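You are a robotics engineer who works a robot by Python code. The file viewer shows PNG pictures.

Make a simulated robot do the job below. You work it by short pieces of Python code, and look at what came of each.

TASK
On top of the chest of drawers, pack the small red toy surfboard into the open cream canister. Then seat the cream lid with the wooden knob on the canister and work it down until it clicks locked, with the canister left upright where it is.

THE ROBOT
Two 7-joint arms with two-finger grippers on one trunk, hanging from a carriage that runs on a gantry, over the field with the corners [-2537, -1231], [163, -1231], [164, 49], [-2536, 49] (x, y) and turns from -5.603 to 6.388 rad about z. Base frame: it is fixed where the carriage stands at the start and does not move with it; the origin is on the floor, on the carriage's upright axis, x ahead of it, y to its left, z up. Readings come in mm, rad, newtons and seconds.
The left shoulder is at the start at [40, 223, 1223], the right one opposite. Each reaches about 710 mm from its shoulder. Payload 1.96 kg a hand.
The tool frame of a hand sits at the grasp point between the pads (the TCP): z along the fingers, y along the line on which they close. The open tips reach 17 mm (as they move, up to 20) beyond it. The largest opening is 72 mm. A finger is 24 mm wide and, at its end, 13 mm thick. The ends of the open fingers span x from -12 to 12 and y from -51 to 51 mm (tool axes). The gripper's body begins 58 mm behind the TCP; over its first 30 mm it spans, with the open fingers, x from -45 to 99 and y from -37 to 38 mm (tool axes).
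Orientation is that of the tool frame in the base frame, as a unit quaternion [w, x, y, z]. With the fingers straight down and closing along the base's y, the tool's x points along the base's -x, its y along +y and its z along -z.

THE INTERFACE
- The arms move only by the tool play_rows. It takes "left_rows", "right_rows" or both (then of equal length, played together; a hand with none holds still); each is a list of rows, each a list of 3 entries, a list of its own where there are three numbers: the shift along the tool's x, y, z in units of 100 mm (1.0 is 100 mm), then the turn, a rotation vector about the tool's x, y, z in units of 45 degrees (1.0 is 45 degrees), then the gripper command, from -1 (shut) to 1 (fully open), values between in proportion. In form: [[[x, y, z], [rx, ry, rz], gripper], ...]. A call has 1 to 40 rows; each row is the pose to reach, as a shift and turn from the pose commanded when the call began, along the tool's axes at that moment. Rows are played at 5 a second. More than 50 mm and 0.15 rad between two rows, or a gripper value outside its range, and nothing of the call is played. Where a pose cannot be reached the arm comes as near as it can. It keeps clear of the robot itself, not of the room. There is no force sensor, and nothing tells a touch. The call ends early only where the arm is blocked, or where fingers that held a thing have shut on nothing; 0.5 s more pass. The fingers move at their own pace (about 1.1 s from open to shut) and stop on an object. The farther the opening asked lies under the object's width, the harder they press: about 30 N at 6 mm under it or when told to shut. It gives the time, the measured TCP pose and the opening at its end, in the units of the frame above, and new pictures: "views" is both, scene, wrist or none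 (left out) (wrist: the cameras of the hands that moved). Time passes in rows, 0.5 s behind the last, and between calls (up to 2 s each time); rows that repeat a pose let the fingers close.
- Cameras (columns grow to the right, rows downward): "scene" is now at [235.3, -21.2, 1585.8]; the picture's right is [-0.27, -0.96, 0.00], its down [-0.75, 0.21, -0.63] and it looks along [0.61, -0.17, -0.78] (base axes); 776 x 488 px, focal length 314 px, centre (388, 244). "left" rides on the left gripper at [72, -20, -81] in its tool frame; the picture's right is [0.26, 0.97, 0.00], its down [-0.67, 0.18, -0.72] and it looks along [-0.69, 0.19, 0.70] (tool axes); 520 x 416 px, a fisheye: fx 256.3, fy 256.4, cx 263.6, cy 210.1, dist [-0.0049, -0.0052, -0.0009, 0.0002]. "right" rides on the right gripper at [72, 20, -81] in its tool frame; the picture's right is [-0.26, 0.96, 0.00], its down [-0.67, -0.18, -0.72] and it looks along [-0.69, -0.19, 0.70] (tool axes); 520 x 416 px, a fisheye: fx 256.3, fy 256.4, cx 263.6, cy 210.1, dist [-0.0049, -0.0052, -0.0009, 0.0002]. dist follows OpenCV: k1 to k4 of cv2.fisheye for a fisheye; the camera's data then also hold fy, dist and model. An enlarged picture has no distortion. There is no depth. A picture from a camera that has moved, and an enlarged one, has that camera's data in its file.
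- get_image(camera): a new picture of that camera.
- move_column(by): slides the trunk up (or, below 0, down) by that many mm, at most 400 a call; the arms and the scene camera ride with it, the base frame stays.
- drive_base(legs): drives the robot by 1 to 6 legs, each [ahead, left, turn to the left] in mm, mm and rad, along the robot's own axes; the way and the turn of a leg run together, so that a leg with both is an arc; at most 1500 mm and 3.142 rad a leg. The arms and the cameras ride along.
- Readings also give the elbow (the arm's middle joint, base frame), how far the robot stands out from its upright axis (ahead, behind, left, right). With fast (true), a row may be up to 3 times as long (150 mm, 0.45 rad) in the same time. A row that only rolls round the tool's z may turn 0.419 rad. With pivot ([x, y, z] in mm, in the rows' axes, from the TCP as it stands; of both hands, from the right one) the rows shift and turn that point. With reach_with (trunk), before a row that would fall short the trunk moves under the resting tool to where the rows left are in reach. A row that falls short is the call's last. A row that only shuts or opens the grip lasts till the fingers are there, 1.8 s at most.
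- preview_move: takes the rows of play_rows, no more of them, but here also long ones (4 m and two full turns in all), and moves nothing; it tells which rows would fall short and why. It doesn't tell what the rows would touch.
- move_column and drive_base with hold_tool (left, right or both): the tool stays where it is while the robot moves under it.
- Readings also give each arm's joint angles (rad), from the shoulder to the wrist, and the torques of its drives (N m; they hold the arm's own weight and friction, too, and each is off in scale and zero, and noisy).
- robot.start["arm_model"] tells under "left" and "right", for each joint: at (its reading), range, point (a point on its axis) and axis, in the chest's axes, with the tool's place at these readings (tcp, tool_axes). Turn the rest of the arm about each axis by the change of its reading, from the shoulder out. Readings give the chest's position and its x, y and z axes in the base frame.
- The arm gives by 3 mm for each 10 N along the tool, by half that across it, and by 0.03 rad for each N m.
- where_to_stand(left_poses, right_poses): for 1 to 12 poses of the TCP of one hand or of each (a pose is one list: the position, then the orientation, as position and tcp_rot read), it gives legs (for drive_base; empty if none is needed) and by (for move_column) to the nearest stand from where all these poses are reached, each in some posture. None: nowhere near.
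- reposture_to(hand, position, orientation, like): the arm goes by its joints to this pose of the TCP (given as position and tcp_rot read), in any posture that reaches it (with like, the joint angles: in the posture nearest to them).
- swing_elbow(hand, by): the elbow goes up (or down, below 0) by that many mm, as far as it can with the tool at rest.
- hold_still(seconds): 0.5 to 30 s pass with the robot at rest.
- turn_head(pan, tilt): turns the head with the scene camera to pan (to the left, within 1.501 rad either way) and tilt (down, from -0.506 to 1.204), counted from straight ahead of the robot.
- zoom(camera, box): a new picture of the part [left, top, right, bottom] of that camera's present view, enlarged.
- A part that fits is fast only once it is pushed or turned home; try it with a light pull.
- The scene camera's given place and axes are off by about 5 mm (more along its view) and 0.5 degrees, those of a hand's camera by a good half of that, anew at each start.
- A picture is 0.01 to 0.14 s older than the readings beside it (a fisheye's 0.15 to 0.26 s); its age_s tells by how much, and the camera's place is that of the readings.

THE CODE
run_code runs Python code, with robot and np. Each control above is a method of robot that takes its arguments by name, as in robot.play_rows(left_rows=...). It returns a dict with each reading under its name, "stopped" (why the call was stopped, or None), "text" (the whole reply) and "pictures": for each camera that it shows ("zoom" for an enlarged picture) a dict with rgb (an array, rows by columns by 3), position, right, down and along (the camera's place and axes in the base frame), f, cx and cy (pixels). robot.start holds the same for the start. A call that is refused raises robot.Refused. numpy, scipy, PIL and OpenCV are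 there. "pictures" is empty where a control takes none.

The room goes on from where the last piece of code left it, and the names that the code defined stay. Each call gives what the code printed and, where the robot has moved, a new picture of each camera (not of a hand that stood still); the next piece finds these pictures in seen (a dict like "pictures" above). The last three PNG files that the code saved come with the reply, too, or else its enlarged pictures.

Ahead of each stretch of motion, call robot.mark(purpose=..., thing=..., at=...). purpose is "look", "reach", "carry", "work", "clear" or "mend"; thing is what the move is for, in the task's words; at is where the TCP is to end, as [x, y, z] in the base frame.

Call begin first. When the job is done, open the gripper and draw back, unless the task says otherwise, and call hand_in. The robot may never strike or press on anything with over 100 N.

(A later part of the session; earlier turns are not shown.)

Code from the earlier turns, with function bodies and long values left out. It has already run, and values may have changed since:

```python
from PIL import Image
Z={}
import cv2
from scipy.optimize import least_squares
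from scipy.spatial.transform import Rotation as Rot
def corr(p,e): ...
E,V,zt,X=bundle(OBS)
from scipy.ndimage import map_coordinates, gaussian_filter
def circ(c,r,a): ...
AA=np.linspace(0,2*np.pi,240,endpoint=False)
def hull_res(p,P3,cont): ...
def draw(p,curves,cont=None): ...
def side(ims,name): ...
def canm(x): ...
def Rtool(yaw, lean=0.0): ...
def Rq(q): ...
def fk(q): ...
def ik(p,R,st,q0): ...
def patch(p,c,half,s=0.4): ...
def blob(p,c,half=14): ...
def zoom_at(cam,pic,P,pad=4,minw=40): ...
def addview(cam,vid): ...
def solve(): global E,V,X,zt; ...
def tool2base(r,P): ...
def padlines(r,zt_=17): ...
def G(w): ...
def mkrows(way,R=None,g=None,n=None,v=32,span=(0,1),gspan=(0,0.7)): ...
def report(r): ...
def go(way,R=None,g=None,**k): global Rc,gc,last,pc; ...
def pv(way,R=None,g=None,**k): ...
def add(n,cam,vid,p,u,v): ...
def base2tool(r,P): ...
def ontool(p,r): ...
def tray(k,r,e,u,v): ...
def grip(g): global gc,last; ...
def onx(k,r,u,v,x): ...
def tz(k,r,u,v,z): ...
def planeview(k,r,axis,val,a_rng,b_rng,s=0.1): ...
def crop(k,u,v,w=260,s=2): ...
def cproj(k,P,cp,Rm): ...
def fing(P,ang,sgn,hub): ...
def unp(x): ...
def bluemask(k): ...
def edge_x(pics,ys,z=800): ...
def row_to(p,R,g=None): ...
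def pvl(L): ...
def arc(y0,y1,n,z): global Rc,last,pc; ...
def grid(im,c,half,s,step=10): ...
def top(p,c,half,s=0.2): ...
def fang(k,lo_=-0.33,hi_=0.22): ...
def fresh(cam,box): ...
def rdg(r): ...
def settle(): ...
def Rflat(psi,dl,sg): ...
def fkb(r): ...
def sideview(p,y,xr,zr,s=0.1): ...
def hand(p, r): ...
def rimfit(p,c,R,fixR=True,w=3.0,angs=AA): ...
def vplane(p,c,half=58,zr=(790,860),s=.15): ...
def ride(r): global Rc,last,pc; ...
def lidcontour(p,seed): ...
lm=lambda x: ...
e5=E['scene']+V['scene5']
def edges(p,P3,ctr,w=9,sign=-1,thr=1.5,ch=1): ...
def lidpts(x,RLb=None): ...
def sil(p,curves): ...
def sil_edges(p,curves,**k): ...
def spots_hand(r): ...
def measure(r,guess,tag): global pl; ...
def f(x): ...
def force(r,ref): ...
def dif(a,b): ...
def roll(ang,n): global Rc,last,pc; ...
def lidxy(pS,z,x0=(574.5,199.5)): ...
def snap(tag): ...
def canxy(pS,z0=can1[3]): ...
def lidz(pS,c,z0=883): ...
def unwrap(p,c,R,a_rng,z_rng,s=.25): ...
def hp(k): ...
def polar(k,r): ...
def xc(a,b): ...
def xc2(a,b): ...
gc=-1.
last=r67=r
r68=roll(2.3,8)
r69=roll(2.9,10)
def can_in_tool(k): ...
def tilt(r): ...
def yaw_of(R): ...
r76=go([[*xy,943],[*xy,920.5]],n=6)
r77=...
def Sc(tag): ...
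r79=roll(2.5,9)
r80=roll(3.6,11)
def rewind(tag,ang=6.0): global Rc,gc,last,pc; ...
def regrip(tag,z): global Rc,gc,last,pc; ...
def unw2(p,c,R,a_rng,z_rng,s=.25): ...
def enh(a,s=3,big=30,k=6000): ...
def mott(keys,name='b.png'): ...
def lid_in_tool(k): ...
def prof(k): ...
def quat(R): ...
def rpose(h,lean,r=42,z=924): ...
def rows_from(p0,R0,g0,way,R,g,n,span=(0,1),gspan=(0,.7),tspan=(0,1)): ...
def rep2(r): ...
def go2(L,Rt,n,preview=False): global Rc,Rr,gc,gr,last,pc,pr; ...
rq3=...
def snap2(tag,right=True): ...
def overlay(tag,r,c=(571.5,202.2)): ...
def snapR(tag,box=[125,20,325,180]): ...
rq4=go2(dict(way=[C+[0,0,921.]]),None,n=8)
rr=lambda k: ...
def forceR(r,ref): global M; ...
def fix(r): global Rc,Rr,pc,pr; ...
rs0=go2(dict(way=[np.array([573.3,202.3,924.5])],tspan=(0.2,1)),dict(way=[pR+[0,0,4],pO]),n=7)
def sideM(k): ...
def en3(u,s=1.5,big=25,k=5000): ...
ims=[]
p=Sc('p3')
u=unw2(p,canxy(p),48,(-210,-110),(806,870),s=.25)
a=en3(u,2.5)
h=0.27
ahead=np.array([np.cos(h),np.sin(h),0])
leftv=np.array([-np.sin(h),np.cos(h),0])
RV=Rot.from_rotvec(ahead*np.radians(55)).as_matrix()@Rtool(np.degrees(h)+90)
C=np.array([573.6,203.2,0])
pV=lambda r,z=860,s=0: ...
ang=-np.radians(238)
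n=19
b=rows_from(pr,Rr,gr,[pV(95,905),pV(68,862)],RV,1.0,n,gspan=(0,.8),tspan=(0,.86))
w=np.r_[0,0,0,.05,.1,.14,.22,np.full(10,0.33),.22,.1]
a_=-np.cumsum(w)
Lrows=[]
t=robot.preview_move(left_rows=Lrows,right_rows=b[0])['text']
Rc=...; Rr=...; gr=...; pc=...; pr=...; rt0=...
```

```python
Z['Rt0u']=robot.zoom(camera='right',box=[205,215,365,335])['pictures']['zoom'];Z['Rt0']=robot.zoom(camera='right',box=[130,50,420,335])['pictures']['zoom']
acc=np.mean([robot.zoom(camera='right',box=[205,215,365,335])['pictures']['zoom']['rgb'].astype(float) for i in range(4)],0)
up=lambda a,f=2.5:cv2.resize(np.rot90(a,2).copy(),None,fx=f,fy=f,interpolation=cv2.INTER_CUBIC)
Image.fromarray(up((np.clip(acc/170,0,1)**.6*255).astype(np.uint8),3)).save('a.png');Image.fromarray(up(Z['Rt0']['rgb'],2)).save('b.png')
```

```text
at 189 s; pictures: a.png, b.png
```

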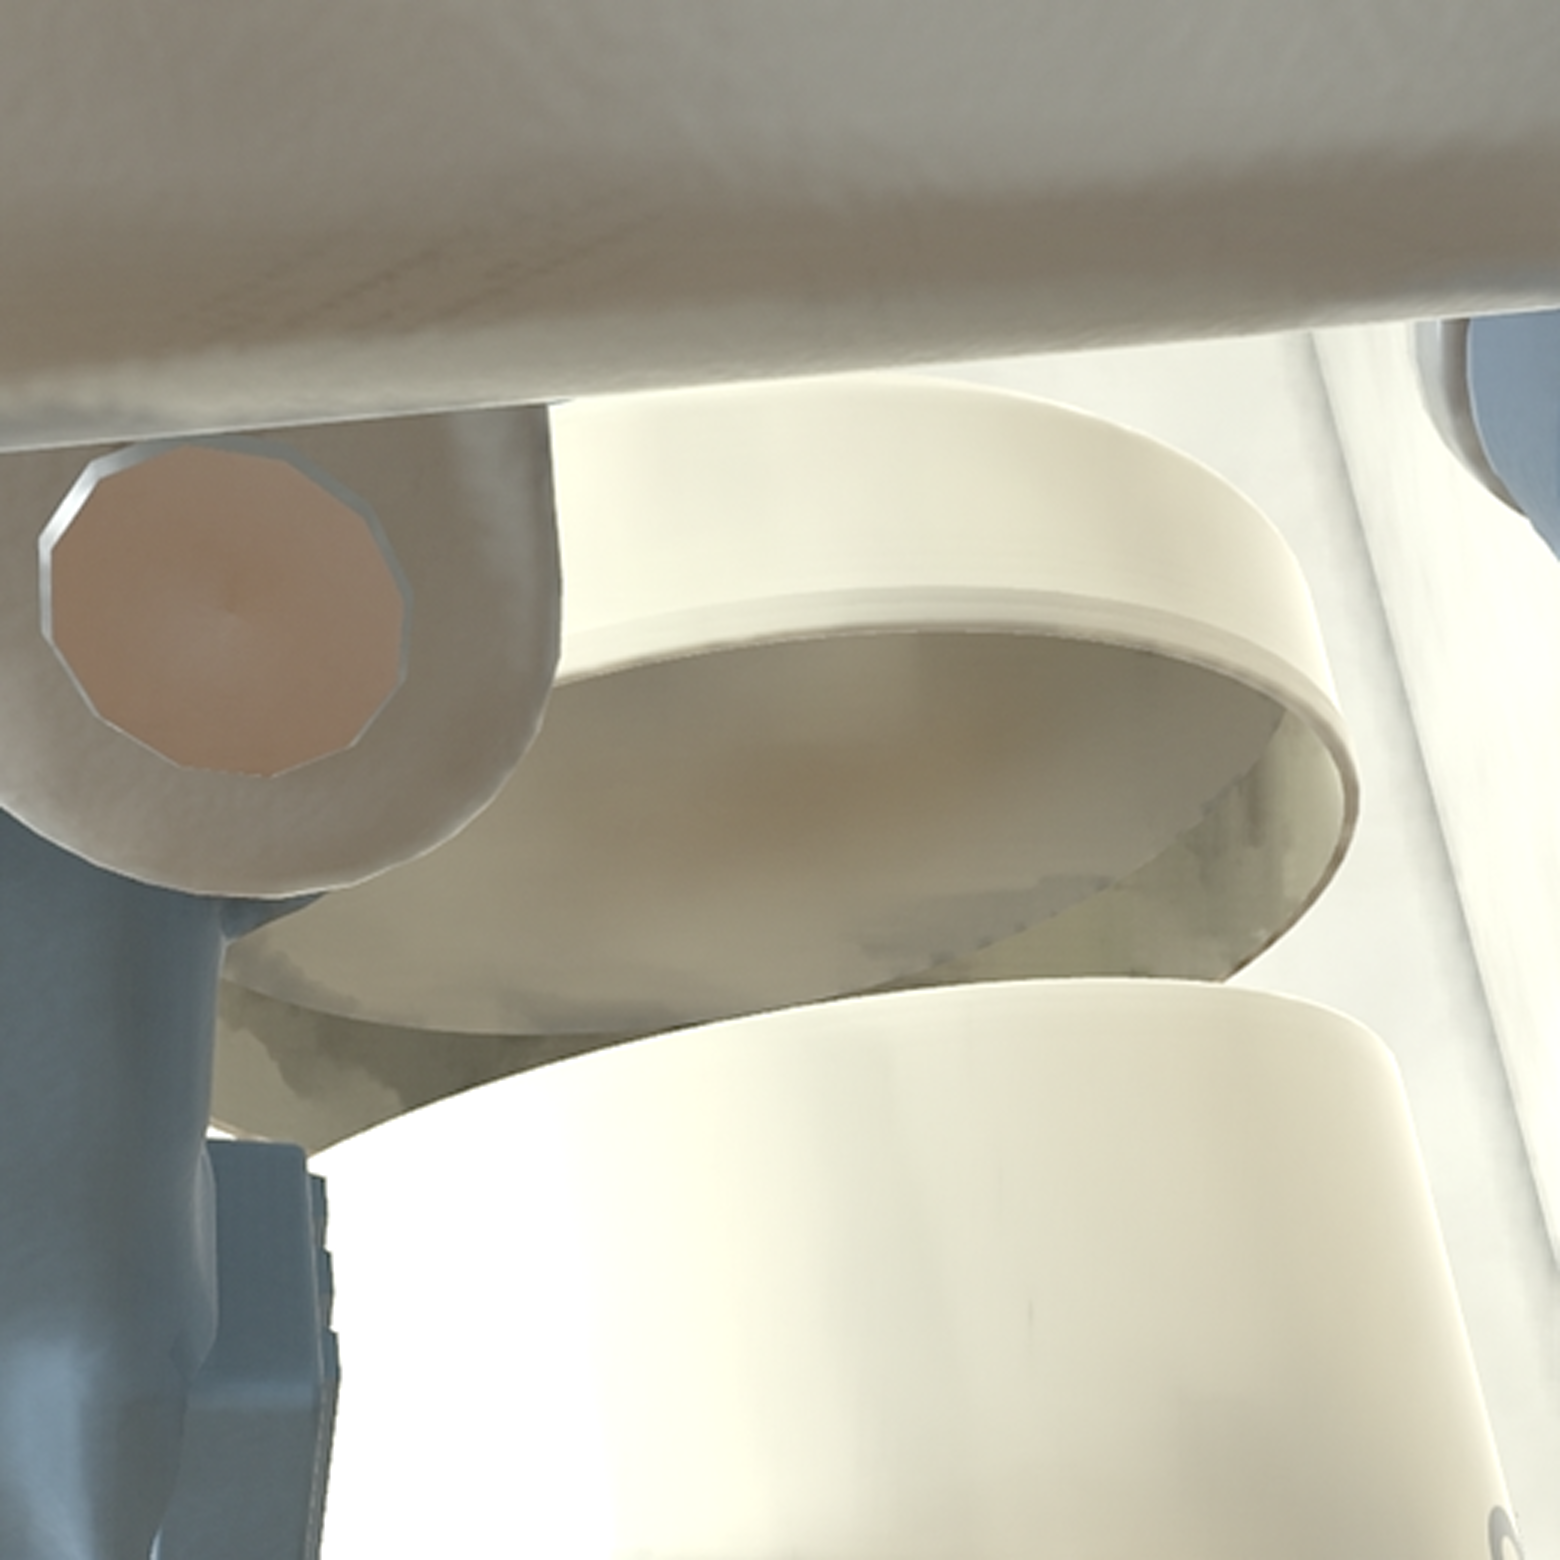

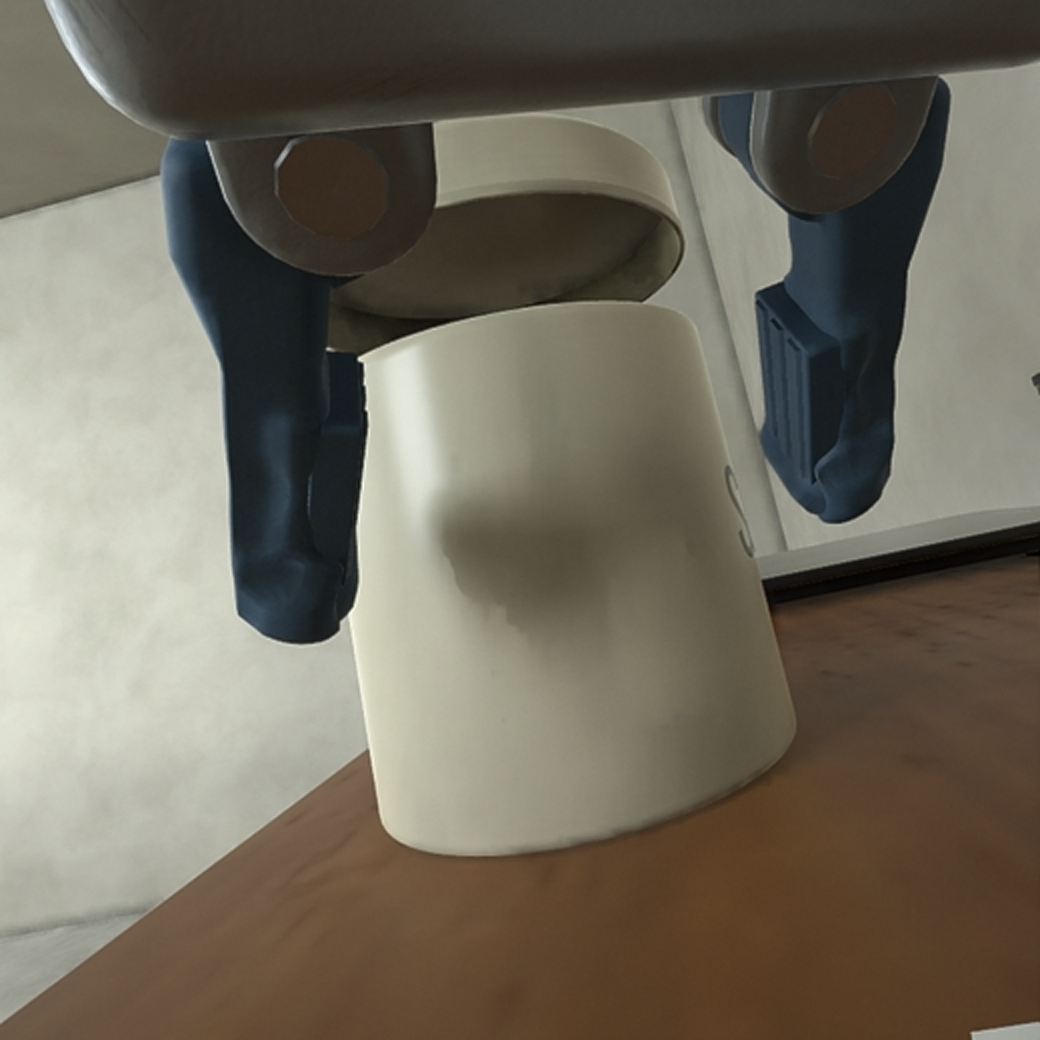

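```python
p=corr(Z['Rt0u'],E['right']);cv=lambda L:519-((np.array(L,float)+.5)/3-.5)
bot=cv([(560,690),(700,655),(800,640),(900,632),(1000,633),(1100,643),(1200,668),(1285,712),(1330,755),(1344,805),(1335,850),(1300,903),(1260,945)])
cei=cv([(230,988),(300,1011),(400,1027),(500,1034),(600,1032),(680,1025),(900,975),(1000,935),(1100,890),(1200,820),(1260,760),(1283,715)])
rim=cv([(320,1155),(400,1115),(500,1078),(700,1024),(900,989),(1100,978),(1200,981),(1300,1000),(1370,1027)])
for Ri in (48.5,49):
    f=lambda x:np.r_[hull_res(p,circ([x[0],x[1],x[2]],Ri,AA),bot),hull_res(p,circ([x[0],x[1],x[2]+x[3]],Ri,AA),cei)]-.5
    s=least_squares(f,[573,203,916,15]);print(Ri,s.x.round(2),s.fun.round(1))
    s2=least_squares(lambda x:hull_res(p,circ(x,48.05,AA),rim)-.5,[573,203,896]);print('rim',s2.x.round(2),s2.fun.round(1))
    s3=least_squares(lambda x:hull_res(p,circ([s.x[0],s.x[1],x[0]],48.05,AA),rim)-.5,[896]);print('rim coax',s3.x.round(2),s3.fun.round(1))
print(fkb(rt0),fkb(rq4),fkb(rs0),fkb(rs1),fkb(r68),fkb(r69),fkb(r76),fkb(r77),fkb(r79),fkb(r80),fkb(r67))
```

```text
48.5 [576.29 199.22 917.88  14.74] [-2.1 -0.5 -0.   0.4  0.4  0.5  0.3 -0.3  0.8  0.5 -0.1 -1.2 -1.   1.2
  1.1 -0.  -0.2 -0.2 -0.  -0.7 -1.8 -0.3 -0.1  1.1  0.1]
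rim [575.94 202.84 896.99] [-0.7  0.3  0.4  0.3  0.5 -0.4 -0.2 -0.9  0.6]
rim coax [895.49] [-1.2  0.3  0.7  0.9  1.1  0.  -0.  -1.4 -1.3]
49 [576.03 200.93 918.58  14.89] [-2.1 -0.5 -0.   0.4  0.4  0.5  0.3 -0.3  0.8  0.5 -0.1 -1.2 -1.   1.2
  1.1 -0.  -0.2 -0.2 -0.  -0.7 -1.8 -0.3 -0.1  1.1  0.1]
rim [575.94 202.84 896.99] [-0.7  0.3  0.4  0.3  0.5 -0.4 -0.2 -0.9  0.6]
rim coax [896.21] [-1.1  0.2  0.4  0.6  0.8 -0.1  0.  -1.  -0.1]
[573.4465 202.8323 962.2011] [572.2429 201.548  926.3806] [575.2198 201.6336 927.8098] [573.6174 202.2968 926.4965] [574.7176 198.2256 925.4187] [574.8065 197.7517 924.8503] [571.7817 200.4214 925.2561] [570.7407 200.1595 927.2868] [570.4878 200.7092 925.0862] [570.7162 201.1433 925.8788] [572.0706 199.0591 925.643 ]
at 189 s; pictures: none, as the robot has not moved
```

```python
BX=[170,55,370,275]
def snapV(tag,box=None):
    zs=[robot.zoom(camera='right',box=box or BX)['pictures']['zoom'] for i in range(2)];z=dict(zs[0]);z['rgb']=np.mean([a['rgb'].astype(float) for a in zs],0).round().astype(np.uint8);Z['V'+tag]=z
    Z['U'+tag]=robot.zoom(camera='right',box=[200,195,300,275])['pictures']['zoom']
snapV('t0')
robot.mark(purpose='carry',thing='cream lid with the wooden knob',at=[573.3,202.3,928.])
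rt1=go2(dict(way=[np.array([573.3,202.3,928.])]),None,n=8)
settle();settle();snap2('t1');snapV('t1');print(force(rt1,rt0))
side([up(Z['Vt0']['rgb'],1.8),up(Z['Vt1']['rgb'],1.8)],'a.png');side([up(Z['Ut0']['rgb'],1.8),up(Z['Ut1']['rgb'],1.8)],'b.png')
```

```text
t 191.5 stopped None pos [573.2, 203.7, 936.9] cmd [573.3 202.3 928. ] err [-0.1  1.4  8.9] rot err [ 0.0331 -0.0088  0.0031] w 16.8
  q [1.66, -0.176, 1.016, 0.803, 1.218, -0.422, 2.047] tau [4.52, 1.18, 1.03, 0.04, -1.1, -0.35, -0.03] chest [135.2, 38.8, 1219.4]
 R pos [592.6, 138.8, 863.1] cmd [591.7 137.7 862. ] err [0.9 1.1 1.1] rot err [ 0.0015 -0.0023 -0.0011] w 71.5
  q [1.304, 0.084, 0.272, 0.656, -0.89, -0.578, -1.173] tau [10.46, -0.56, 1.76, -2.1, -1.81, 0.3, 0.01]
[-3.2  0.8 25.9]
at 191 s; pictures: scene, left, a.png, b.png
```

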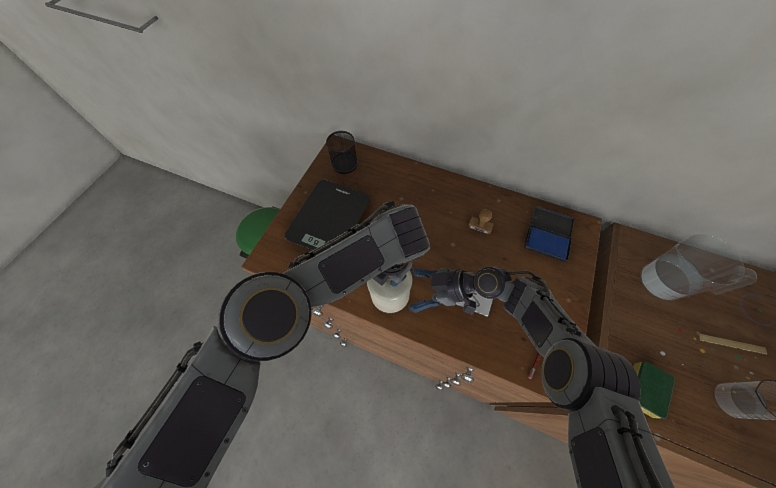

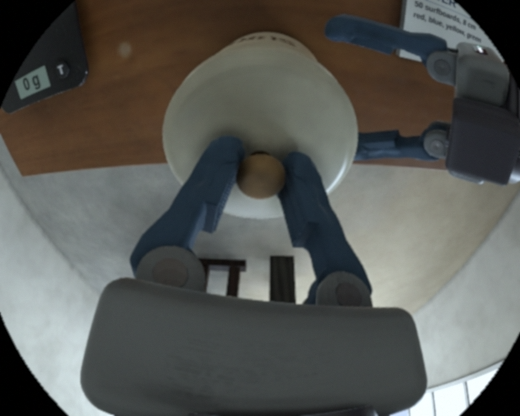

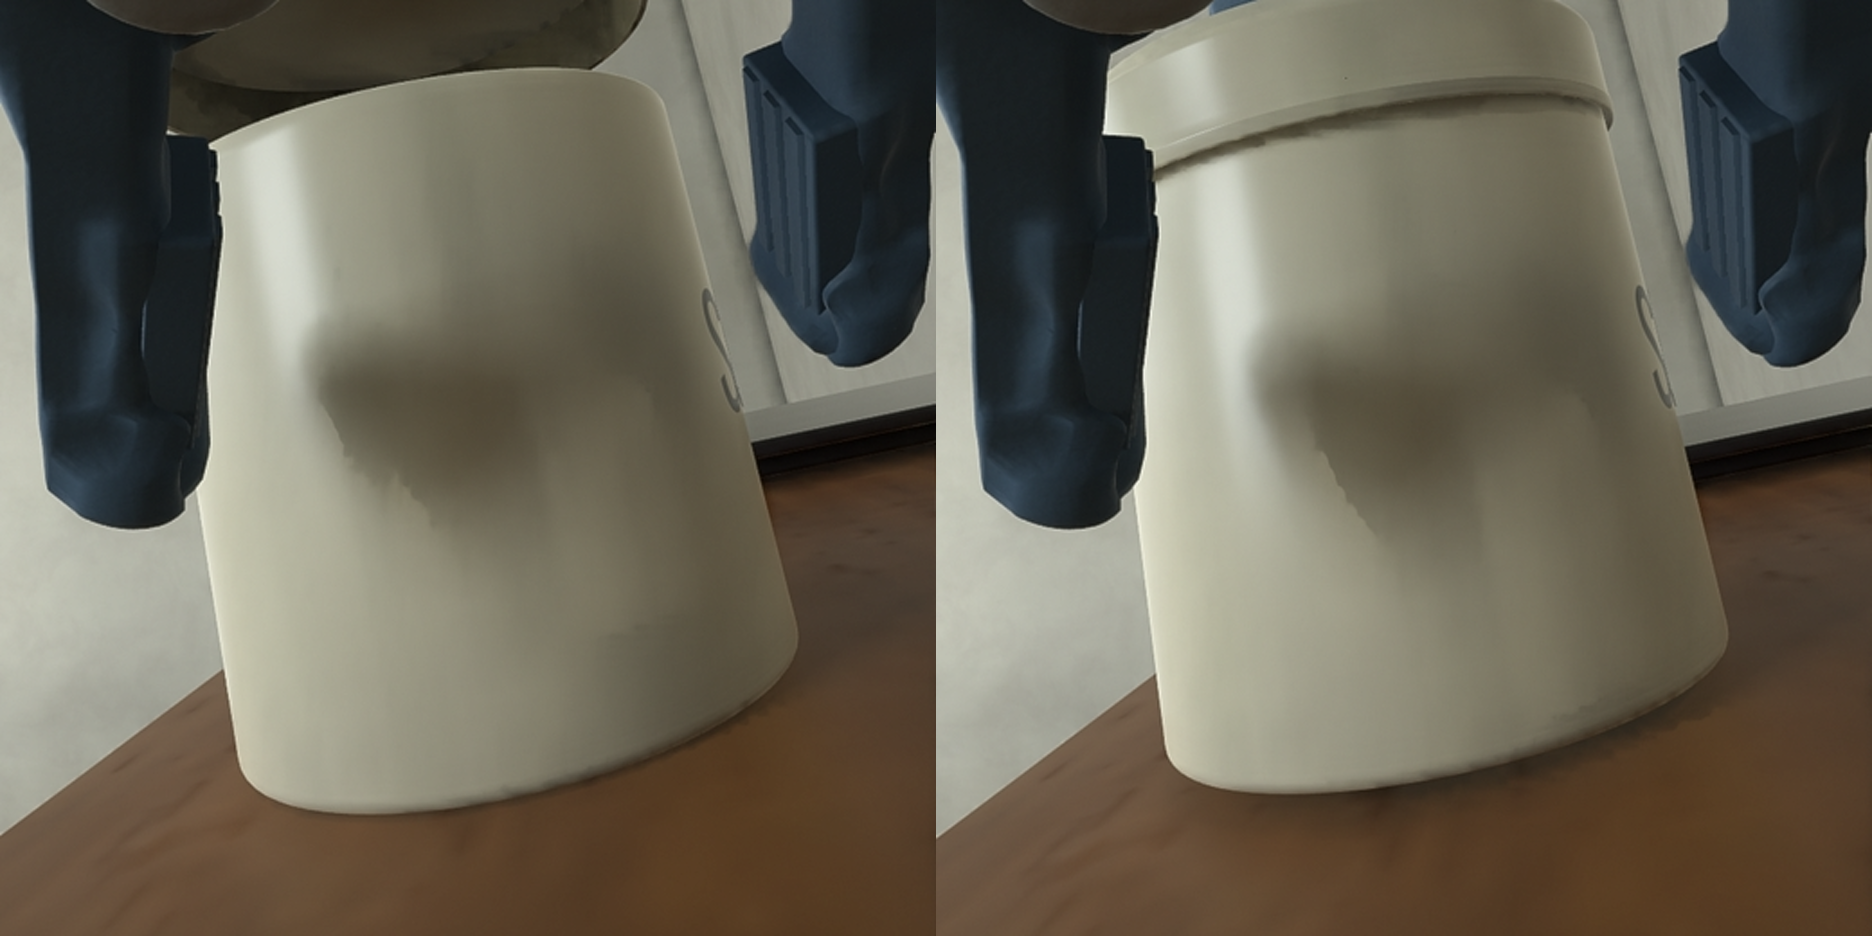

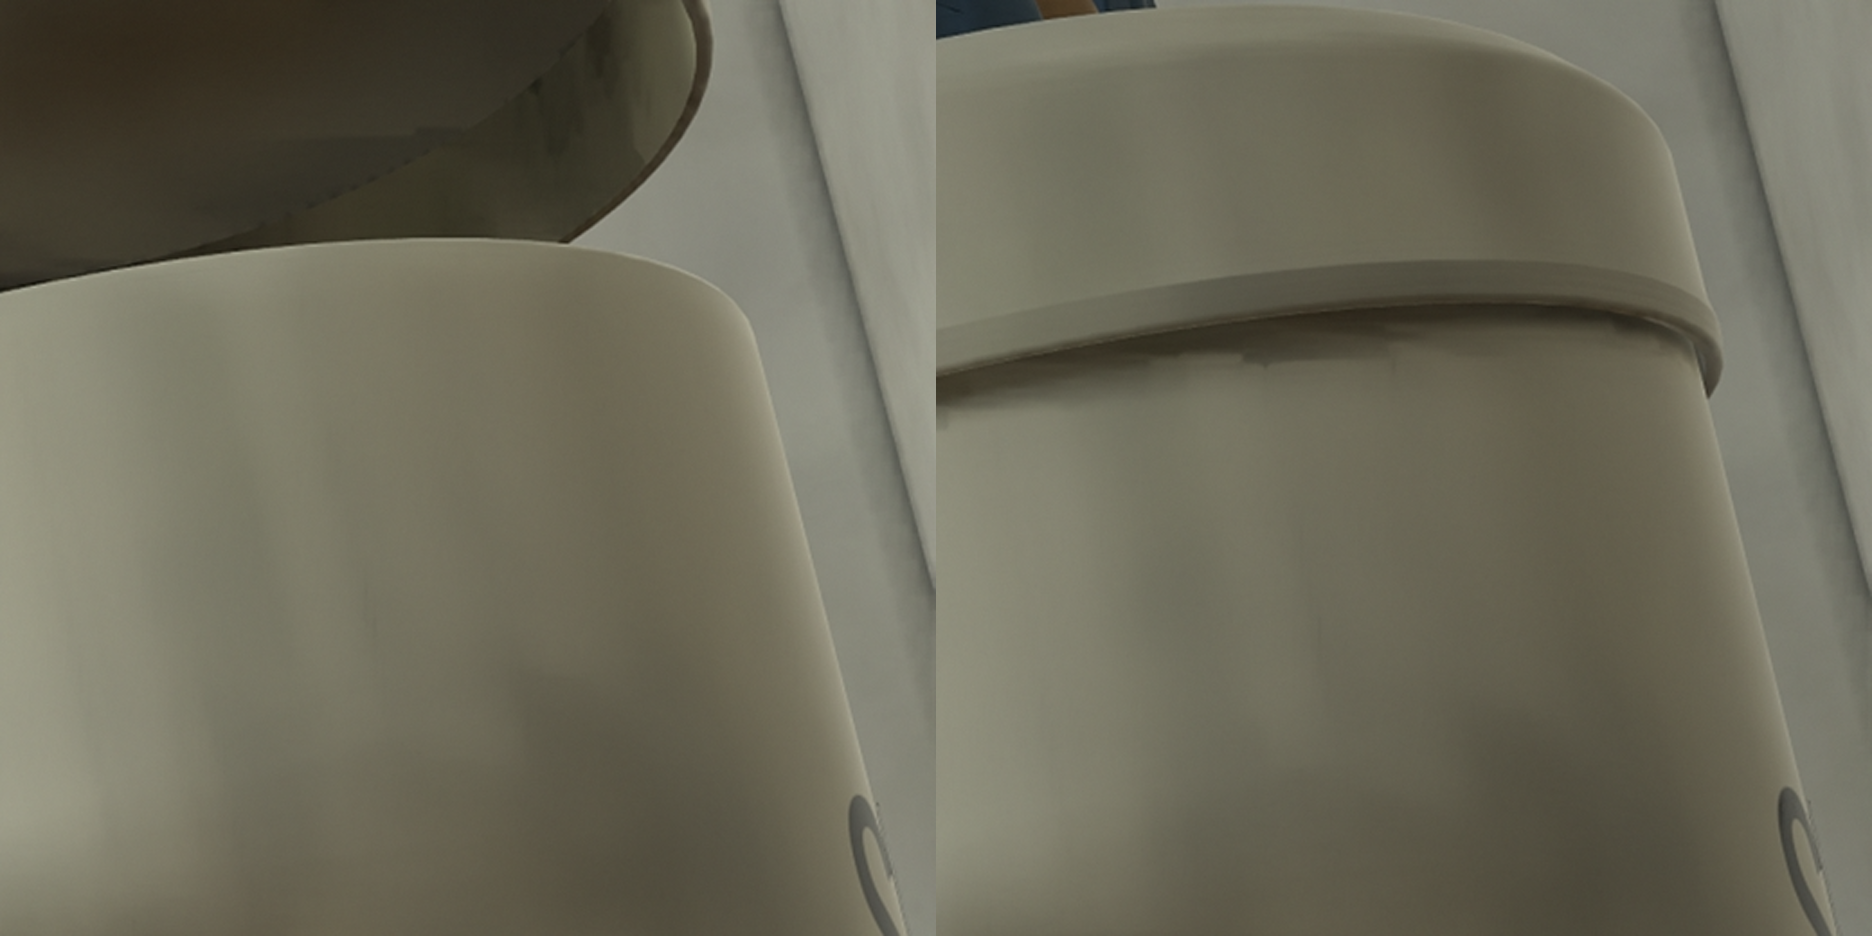

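```python
robot.mark(purpose='mend',thing='cream lid with the wooden knob',at=[573.7,203.8,944.])
rt2=go2(dict(way=[np.array([573.3,202.5,938.]),np.array([573.7,203.8,944.])]),None,n=5)
settle();settle();snap2('t2');snapV('t2');print(force(rt2,rt0),can_in_tool('Lt2'))
def fitS(tag,r):
    p=corr(Z['S'+tag],e5);lb=tool2base(r,[-.3,.42,44.8])[0];c=np.array([573.8,203.5])
    for w in (7,3):
        e=sil_edges(p,canm([c[0],c[1],48,803.7,896.9]),w=w,thr=4);e=e[e[:,1]>335];s=least_squares(lambda x:hull_res(p,np.vstack(canm([x[0],x[1],48.02,803.7,896.9])),e)-.5,c,loss='cauchy');c=s.x
    l=lb[:2]+[0,1.5]
    for w in (7,3):
        e=sil_edges(p,lidpts([l[0],l[1],lb[2]+1.8,0,0]),w=w,thr=4);e=e[(e[:,1]>165)&(e[:,1]<295)];s2=least_squares(lambda x:hull_res(p,np.vstack(lidpts([x[0],x[1],lb[2]+1.8,0,0])),e)-.5,l,loss='cauchy');l=s2.x
    return c.round(2),l.round(2),(l-c).round(2)
for k,r in [('q3',rq3),('q4',rq4),('s0',rs0),('s4',rs4),('t0',rt0),('t2',rt2)]: print(k,fitS(k,r))
side([up(Z['Vt2']['rgb'],1.8),up(Z['Ut2']['rgb'],1.8)],'b.png');overlay('t2',rt2,(573.6,203.2))
```

```text
t 192.7 stopped None pos [572.1, 203.8, 944.8] cmd [573.7 203.8 944. ] err [-1.6  0.   0.8] rot err [-0.0026 -0.0037 -0.0009] w 16.8
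  q [1.676, -0.145, 1.038, 0.827, 1.216, -0.44, 2.035] tau [15.55, 1.05, 2.88, -2.7, 0.06, -0.01, -0.03] chest [134.3, 38.5, 1219.9]
 R pos [590.7, 137.8, 861.8] cmd [591.7 137.7 862. ] err [-1.   0.1 -0.2] rot err [ 0.0008 -0.0018  0.0011] w 71.5
  q [1.306, 0.084, 0.272, 0.656, -0.89, -0.579, -1.171] tau [9.87, -0.45, 2.14, -2.55, -1.74, 0.26, -0.01]
[-0.1 -0.2 -1.4] (array([ -0.4,   0.8, 139.4]), 5.5)
q3 (array([571.88, 202.79]), array([570.42, 202.19]), array([-1.46, -0.59]))
q4 (array([571.63, 202.95]), array([570.73, 202.66]), array([-0.9 , -0.29]))
s0 (array([574.86, 204.17]), array([573.9 , 203.91]), array([-0.97, -0.26]))
s4 (array([574.36, 204.13]), array([572.75, 204.59]), array([-1.61,  0.46]))
t0 (array([574.32, 204.12]), array([573.61, 203.28]), array([-0.71, -0.84]))
t2 (array([574.4 , 204.13]), array([573.07, 203.99]), array([-1.33, -0.15]))
at 193 s; pictures: scene, left, b.png, a.png
```

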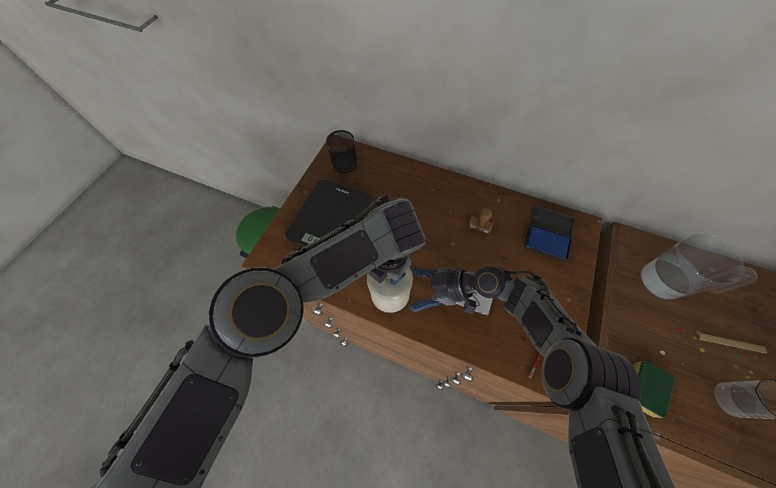

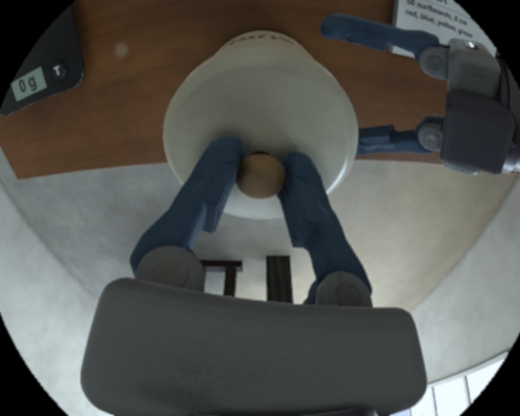

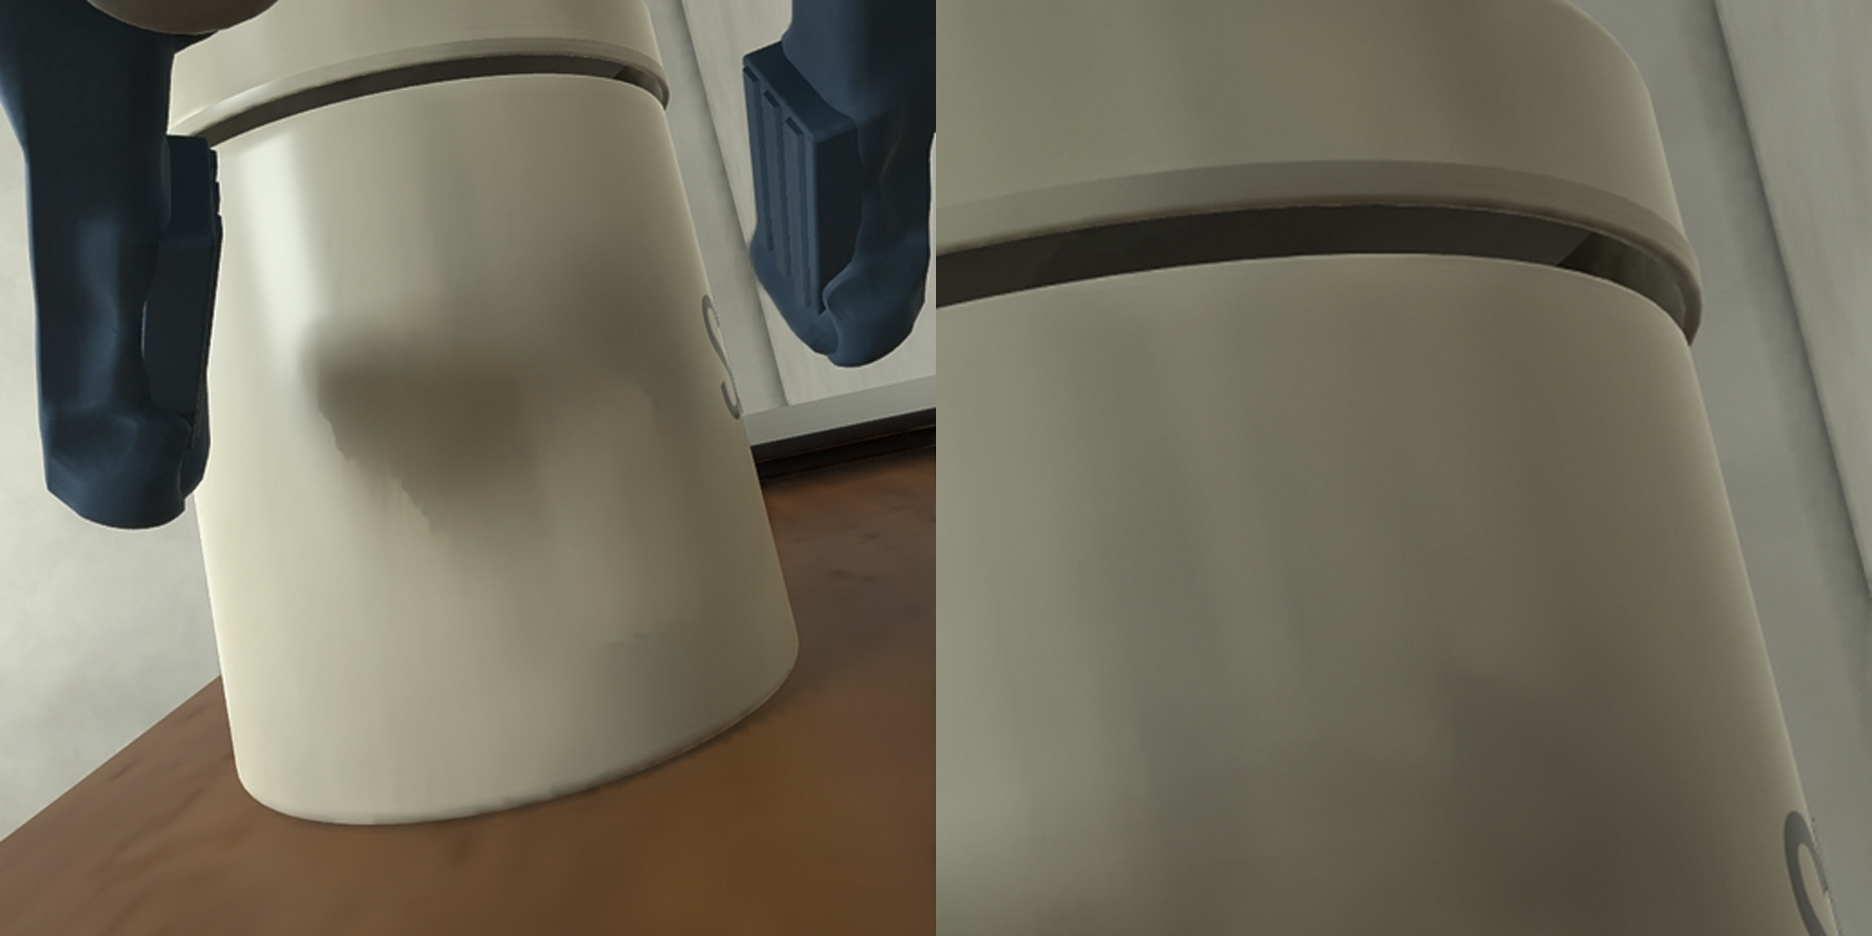

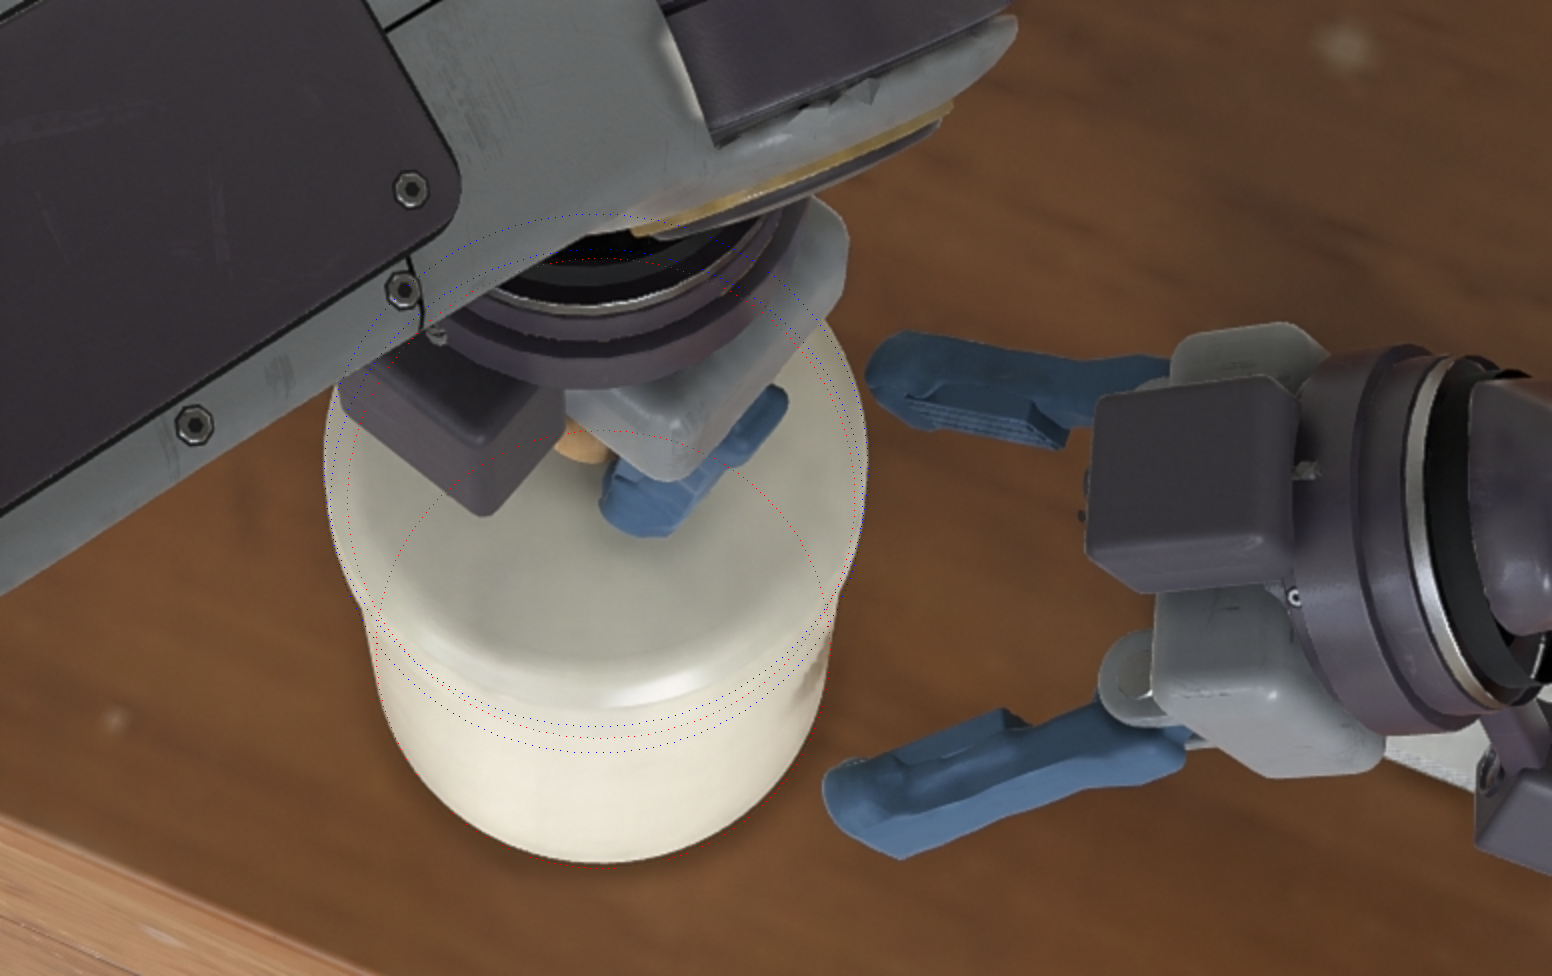

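```python
robot.mark(purpose='carry',thing='cream lid with the wooden knob',at=[573.9,203.9,927.5])
rt3=go2(dict(way=[np.array([573.9,203.9,935.])]),None,n=4)
if rt3['left_position'][2]-935<2.6:
    rt3=go2(dict(way=[np.array([573.9,203.9,927.5])]),None,n=3)
settle();settle();snap2('t3');snapV('t3');print(force(rt3,rt0),fitS('t3',rt3))
side([up(Z['Vt3']['rgb'],1.8),up(Z['Ut3']['rgb'],1.8)],'b.png')
```

```text
t 193.8 stopped None pos [573.2, 203.2, 936.3] cmd [573.9 203.9 935. ] err [-0.7 -0.7  1.3] rot err [-0.0026 -0.0037  0.0011] w 16.8
  q [1.655, -0.152, 1.025, 0.805, 1.201, -0.438, 2.03] tau [14.74, 0.16, 2.69, -2.68, -0.05, 0.18, 0.01] chest [134.3, 38.5, 1220.0]
 R pos [590.6, 137.8, 861.7] cmd [591.7 137.7 862. ] err [-1.1  0.1 -0.3] rot err [ 0.0008 -0.0018  0.0011] w 71.5
  q [1.306, 0.084, 0.272, 0.656, -0.89, -0.579, -1.171] tau [10.01, -0.47, 1.95, -2.35, -1.75, 0.25, 0.02]
t 194.8 stopped None pos [572.9, 203.4, 928.9] cmd [573.9 203.9 927.5] err [-1.  -0.5  1.4] rot err [-0.0023 -0.0017 -0.0009] w 16.8
  q [1.635, -0.166, 1.011, 0.782, 1.189, -0.44, 2.028] tau [14.83, 0.0, 2.82, -2.64, -0.11, 0.11, 0.05] chest [134.3, 38.5, 1220.0]
 R pos [590.6, 137.8, 861.6] cmd [591.7 137.7 862. ] err [-1.1  0.1 -0.4] rot err [ 0.0008 -0.0018  0.0011] w 71.5
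  q [1.306, 0.084, 0.272, 0.654, -0.89, -0.579, -1.171] tau [9.94, -0.25, 2.07, -2.19, -1.8, 0.29, 0.0]
[-1.2  1.2  0.8] (array([574.45, 204.16]), array([573.7 , 203.52]), array([-0.76, -0.64]))
at 195 s; pictures: scene, left, b.png
```

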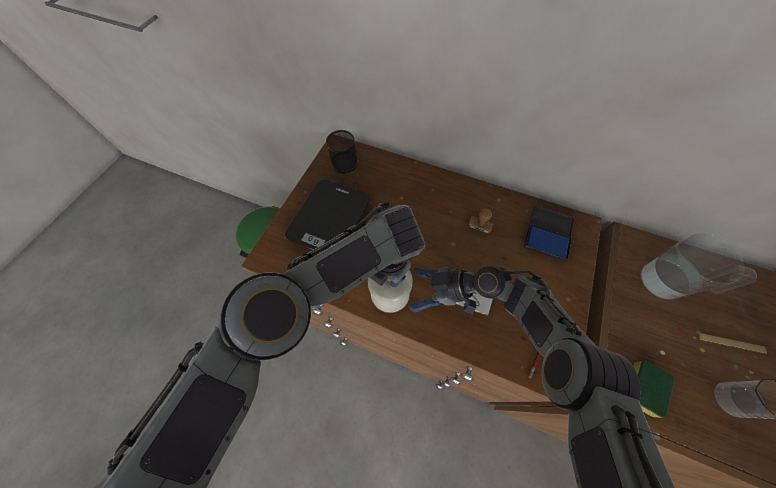

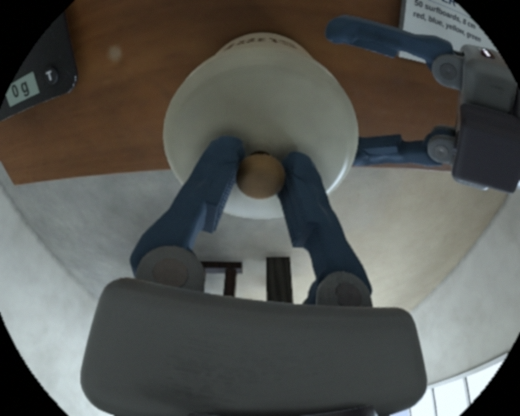

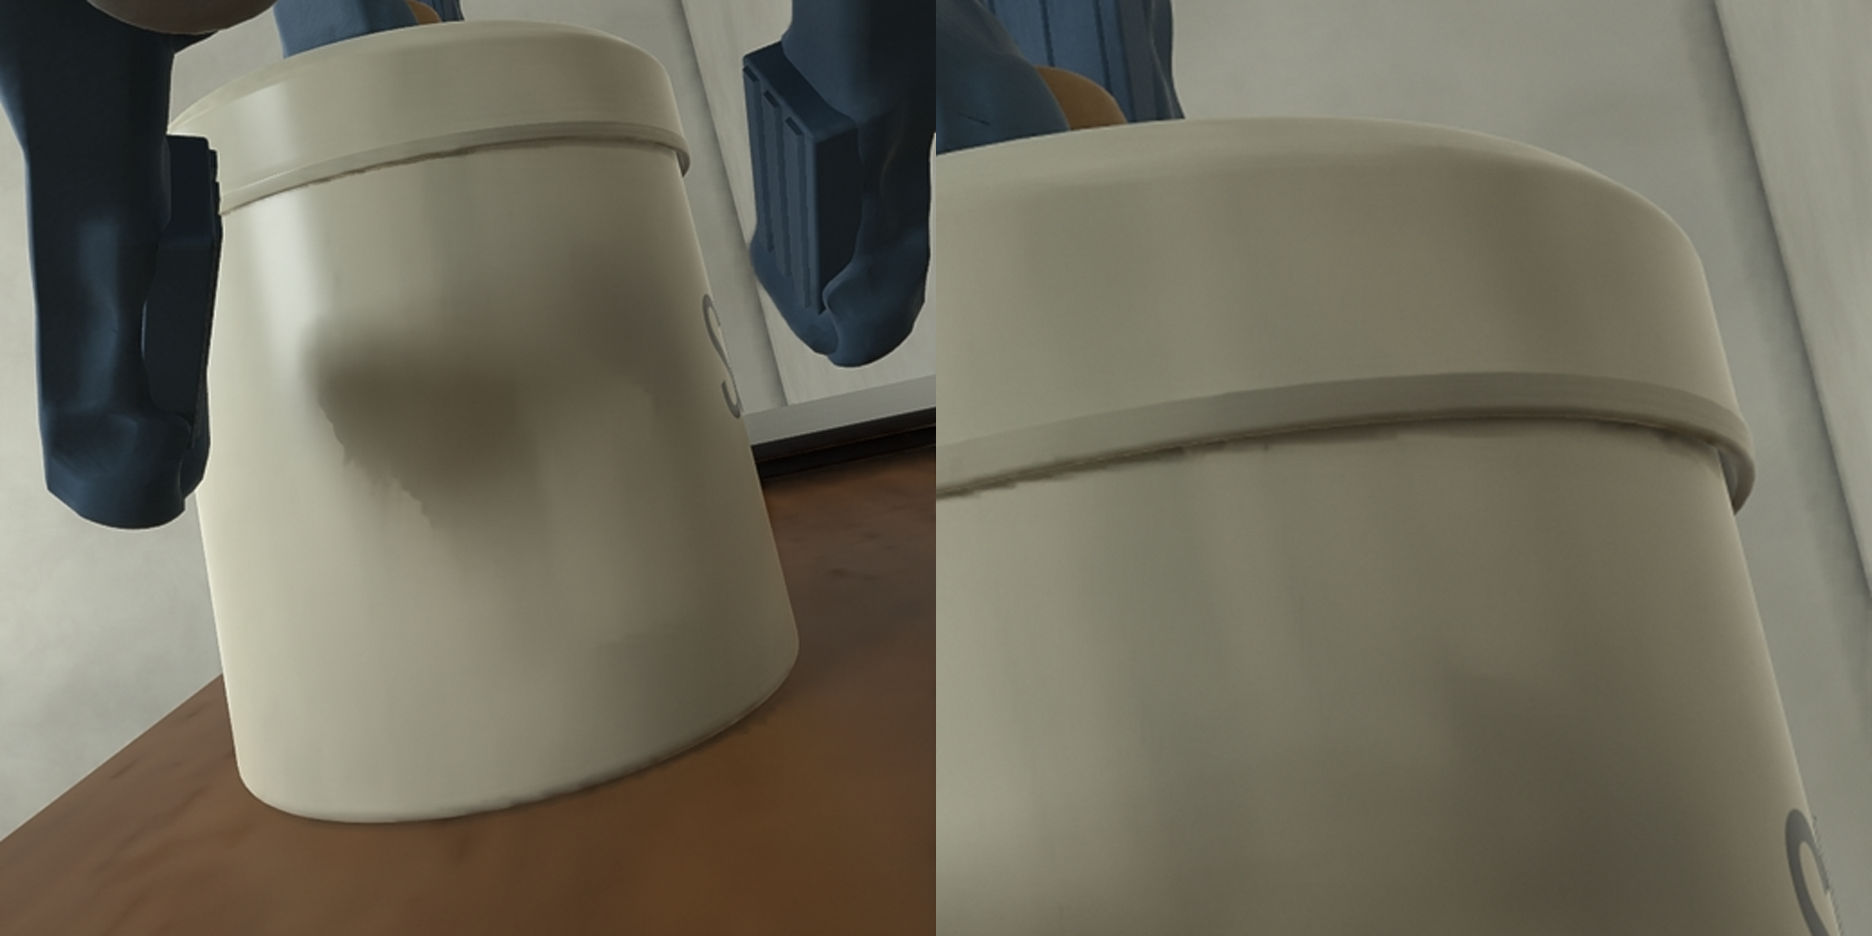

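```python
def measU(tag):
    g=gaussian_filter(np.rot90(Z['U'+tag]['rgb'],2).astype(float),(.7,.7,0));L=g.mean(2);B=g[...,2]
    def pk(v,a,b,sgn):
        x=np.arange(a,b,.02);v=gaussian_filter(map_coordinates(v,[x],order=3),25);d=sgn*np.gradient(v);return round(float(x[50+d[50:-50].argmax()]),2)
    top=pk(B[:,190:200].mean(1),45,110,-1)
    bead=pk(L[:,325:335].mean(1),top+128,top+152,-1)
    right=pk(B[int(bead+52):int(bead+56)].mean(0),440,475,1)
    can=pk(B[380:382].mean(0),440,490,1)
    S=pk(L[:,476:479].mean(1),435,462,-1)
    return dict(top=top,bead=bead,right=right,can=can,S=S,rel=round(bead-S,2),lat=round(right-can,2))
print('t3',measU('t3'))
robot.mark(purpose='work',thing='cream lid with the wooden knob',at=[573.9,203.9,925.])
import io,contextlib
for i,z in enumerate((926.5,925.7,925.,924.3,923.6,922.8,921.8,920.5)):
    with contextlib.redirect_stdout(io.StringIO()): r=go2(dict(way=[np.array([573.9,203.9,z])]),None,n=1)
    globals()['ru%d'%i]=r;settle();Z['Uu%d'%i]=robot.zoom(camera='right',box=[200,195,300,275])['pictures']['zoom']
    print(z,r['left_position'],fkb(r).round(1),measU('u%d'%i),force(r,rt3))
side([up(Z['Ut3']['rgb'],1.8),up(Z['Uu7']['rgb'],1.8)],'b.png')
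```

```text
t3 {'top': 64.54, 'bead': 206.54, 'right': 453.98, 'can': 464.48, 'S': 449.18, 'rel': -242.64, 'lat': -10.5}
926.5 [573.9, 204.3, 928.4] [573.9 203.7 927.9] {'top': 67.02, 'bead': 210.72, 'right': 457.08, 'can': 464.72, 'S': 448.86, 'rel': -238.14, 'lat': -7.64} [ 0.3 -0.1  0.1]
925.7 [574.2, 204.8, 928.1] [574.  203.9 927.3] {'top': 77.9, 'bead': 221.48, 'right': 458.62, 'can': 464.56, 'S': 449.02, 'rel': -227.54, 'lat': -5.94} [-0.8 -2.4  2.6]
925.0 [574.6, 205.2, 926.7] [574.5 204.3 927.1] {'top': 80.16, 'bead': 223.32, 'right': 461.56, 'can': 465.26, 'S': 447.98, 'rel': -224.66, 'lat': -3.7} [-2.9 -1.6  6. ]
924.3 [572.6, 204.1, 925.0] [574.2 204.3 926.5] {'top': 86.78, 'bead': 230.16, 'right': 467.12, 'can': 473.34, 'S': 458.78, 'rel': -228.62, 'lat': -6.22} [-2.  -1.   5.2]
923.6 [572.5, 204.1, 925.0] [574.7 204.3 926.9] {'top': 88.6, 'bead': 231.96, 'right': 465.72, 'can': 472.2, 'S': 453.64, 'rel': -221.68, 'lat': -6.48} [-1.5 -1.   4.8]
922.8 [572.6, 204.1, 925.0] [574.7 204.3 926.8] {'top': 87.92, 'bead': 231.02, 'right': 465.4, 'can': 472.18, 'S': 436.0, 'rel': -204.98, 'lat': -6.78} [-1.8 -0.7  5.5]
921.8 [572.6, 204.1, 925.0] [574.7 204.3 927. ] {'top': 87.98, 'bead': 231.12, 'right': 465.44, 'can': 472.08, 'S': 437.3, 'rel': -206.18, 'lat': -6.64} [-2.6 -0.8  8.9]
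920.5 [572.6, 204.2, 924.9] [574.3 205.1 926.3] {'top': 89.16, 'bead': 232.68, 'right': 464.94, 'can': 471.2, 'S': 453.54, 'rel': -220.86, 'lat': -6.26} [-2.3 -2.7 13.1]
at 198 s; pictures: scene, b.png
```

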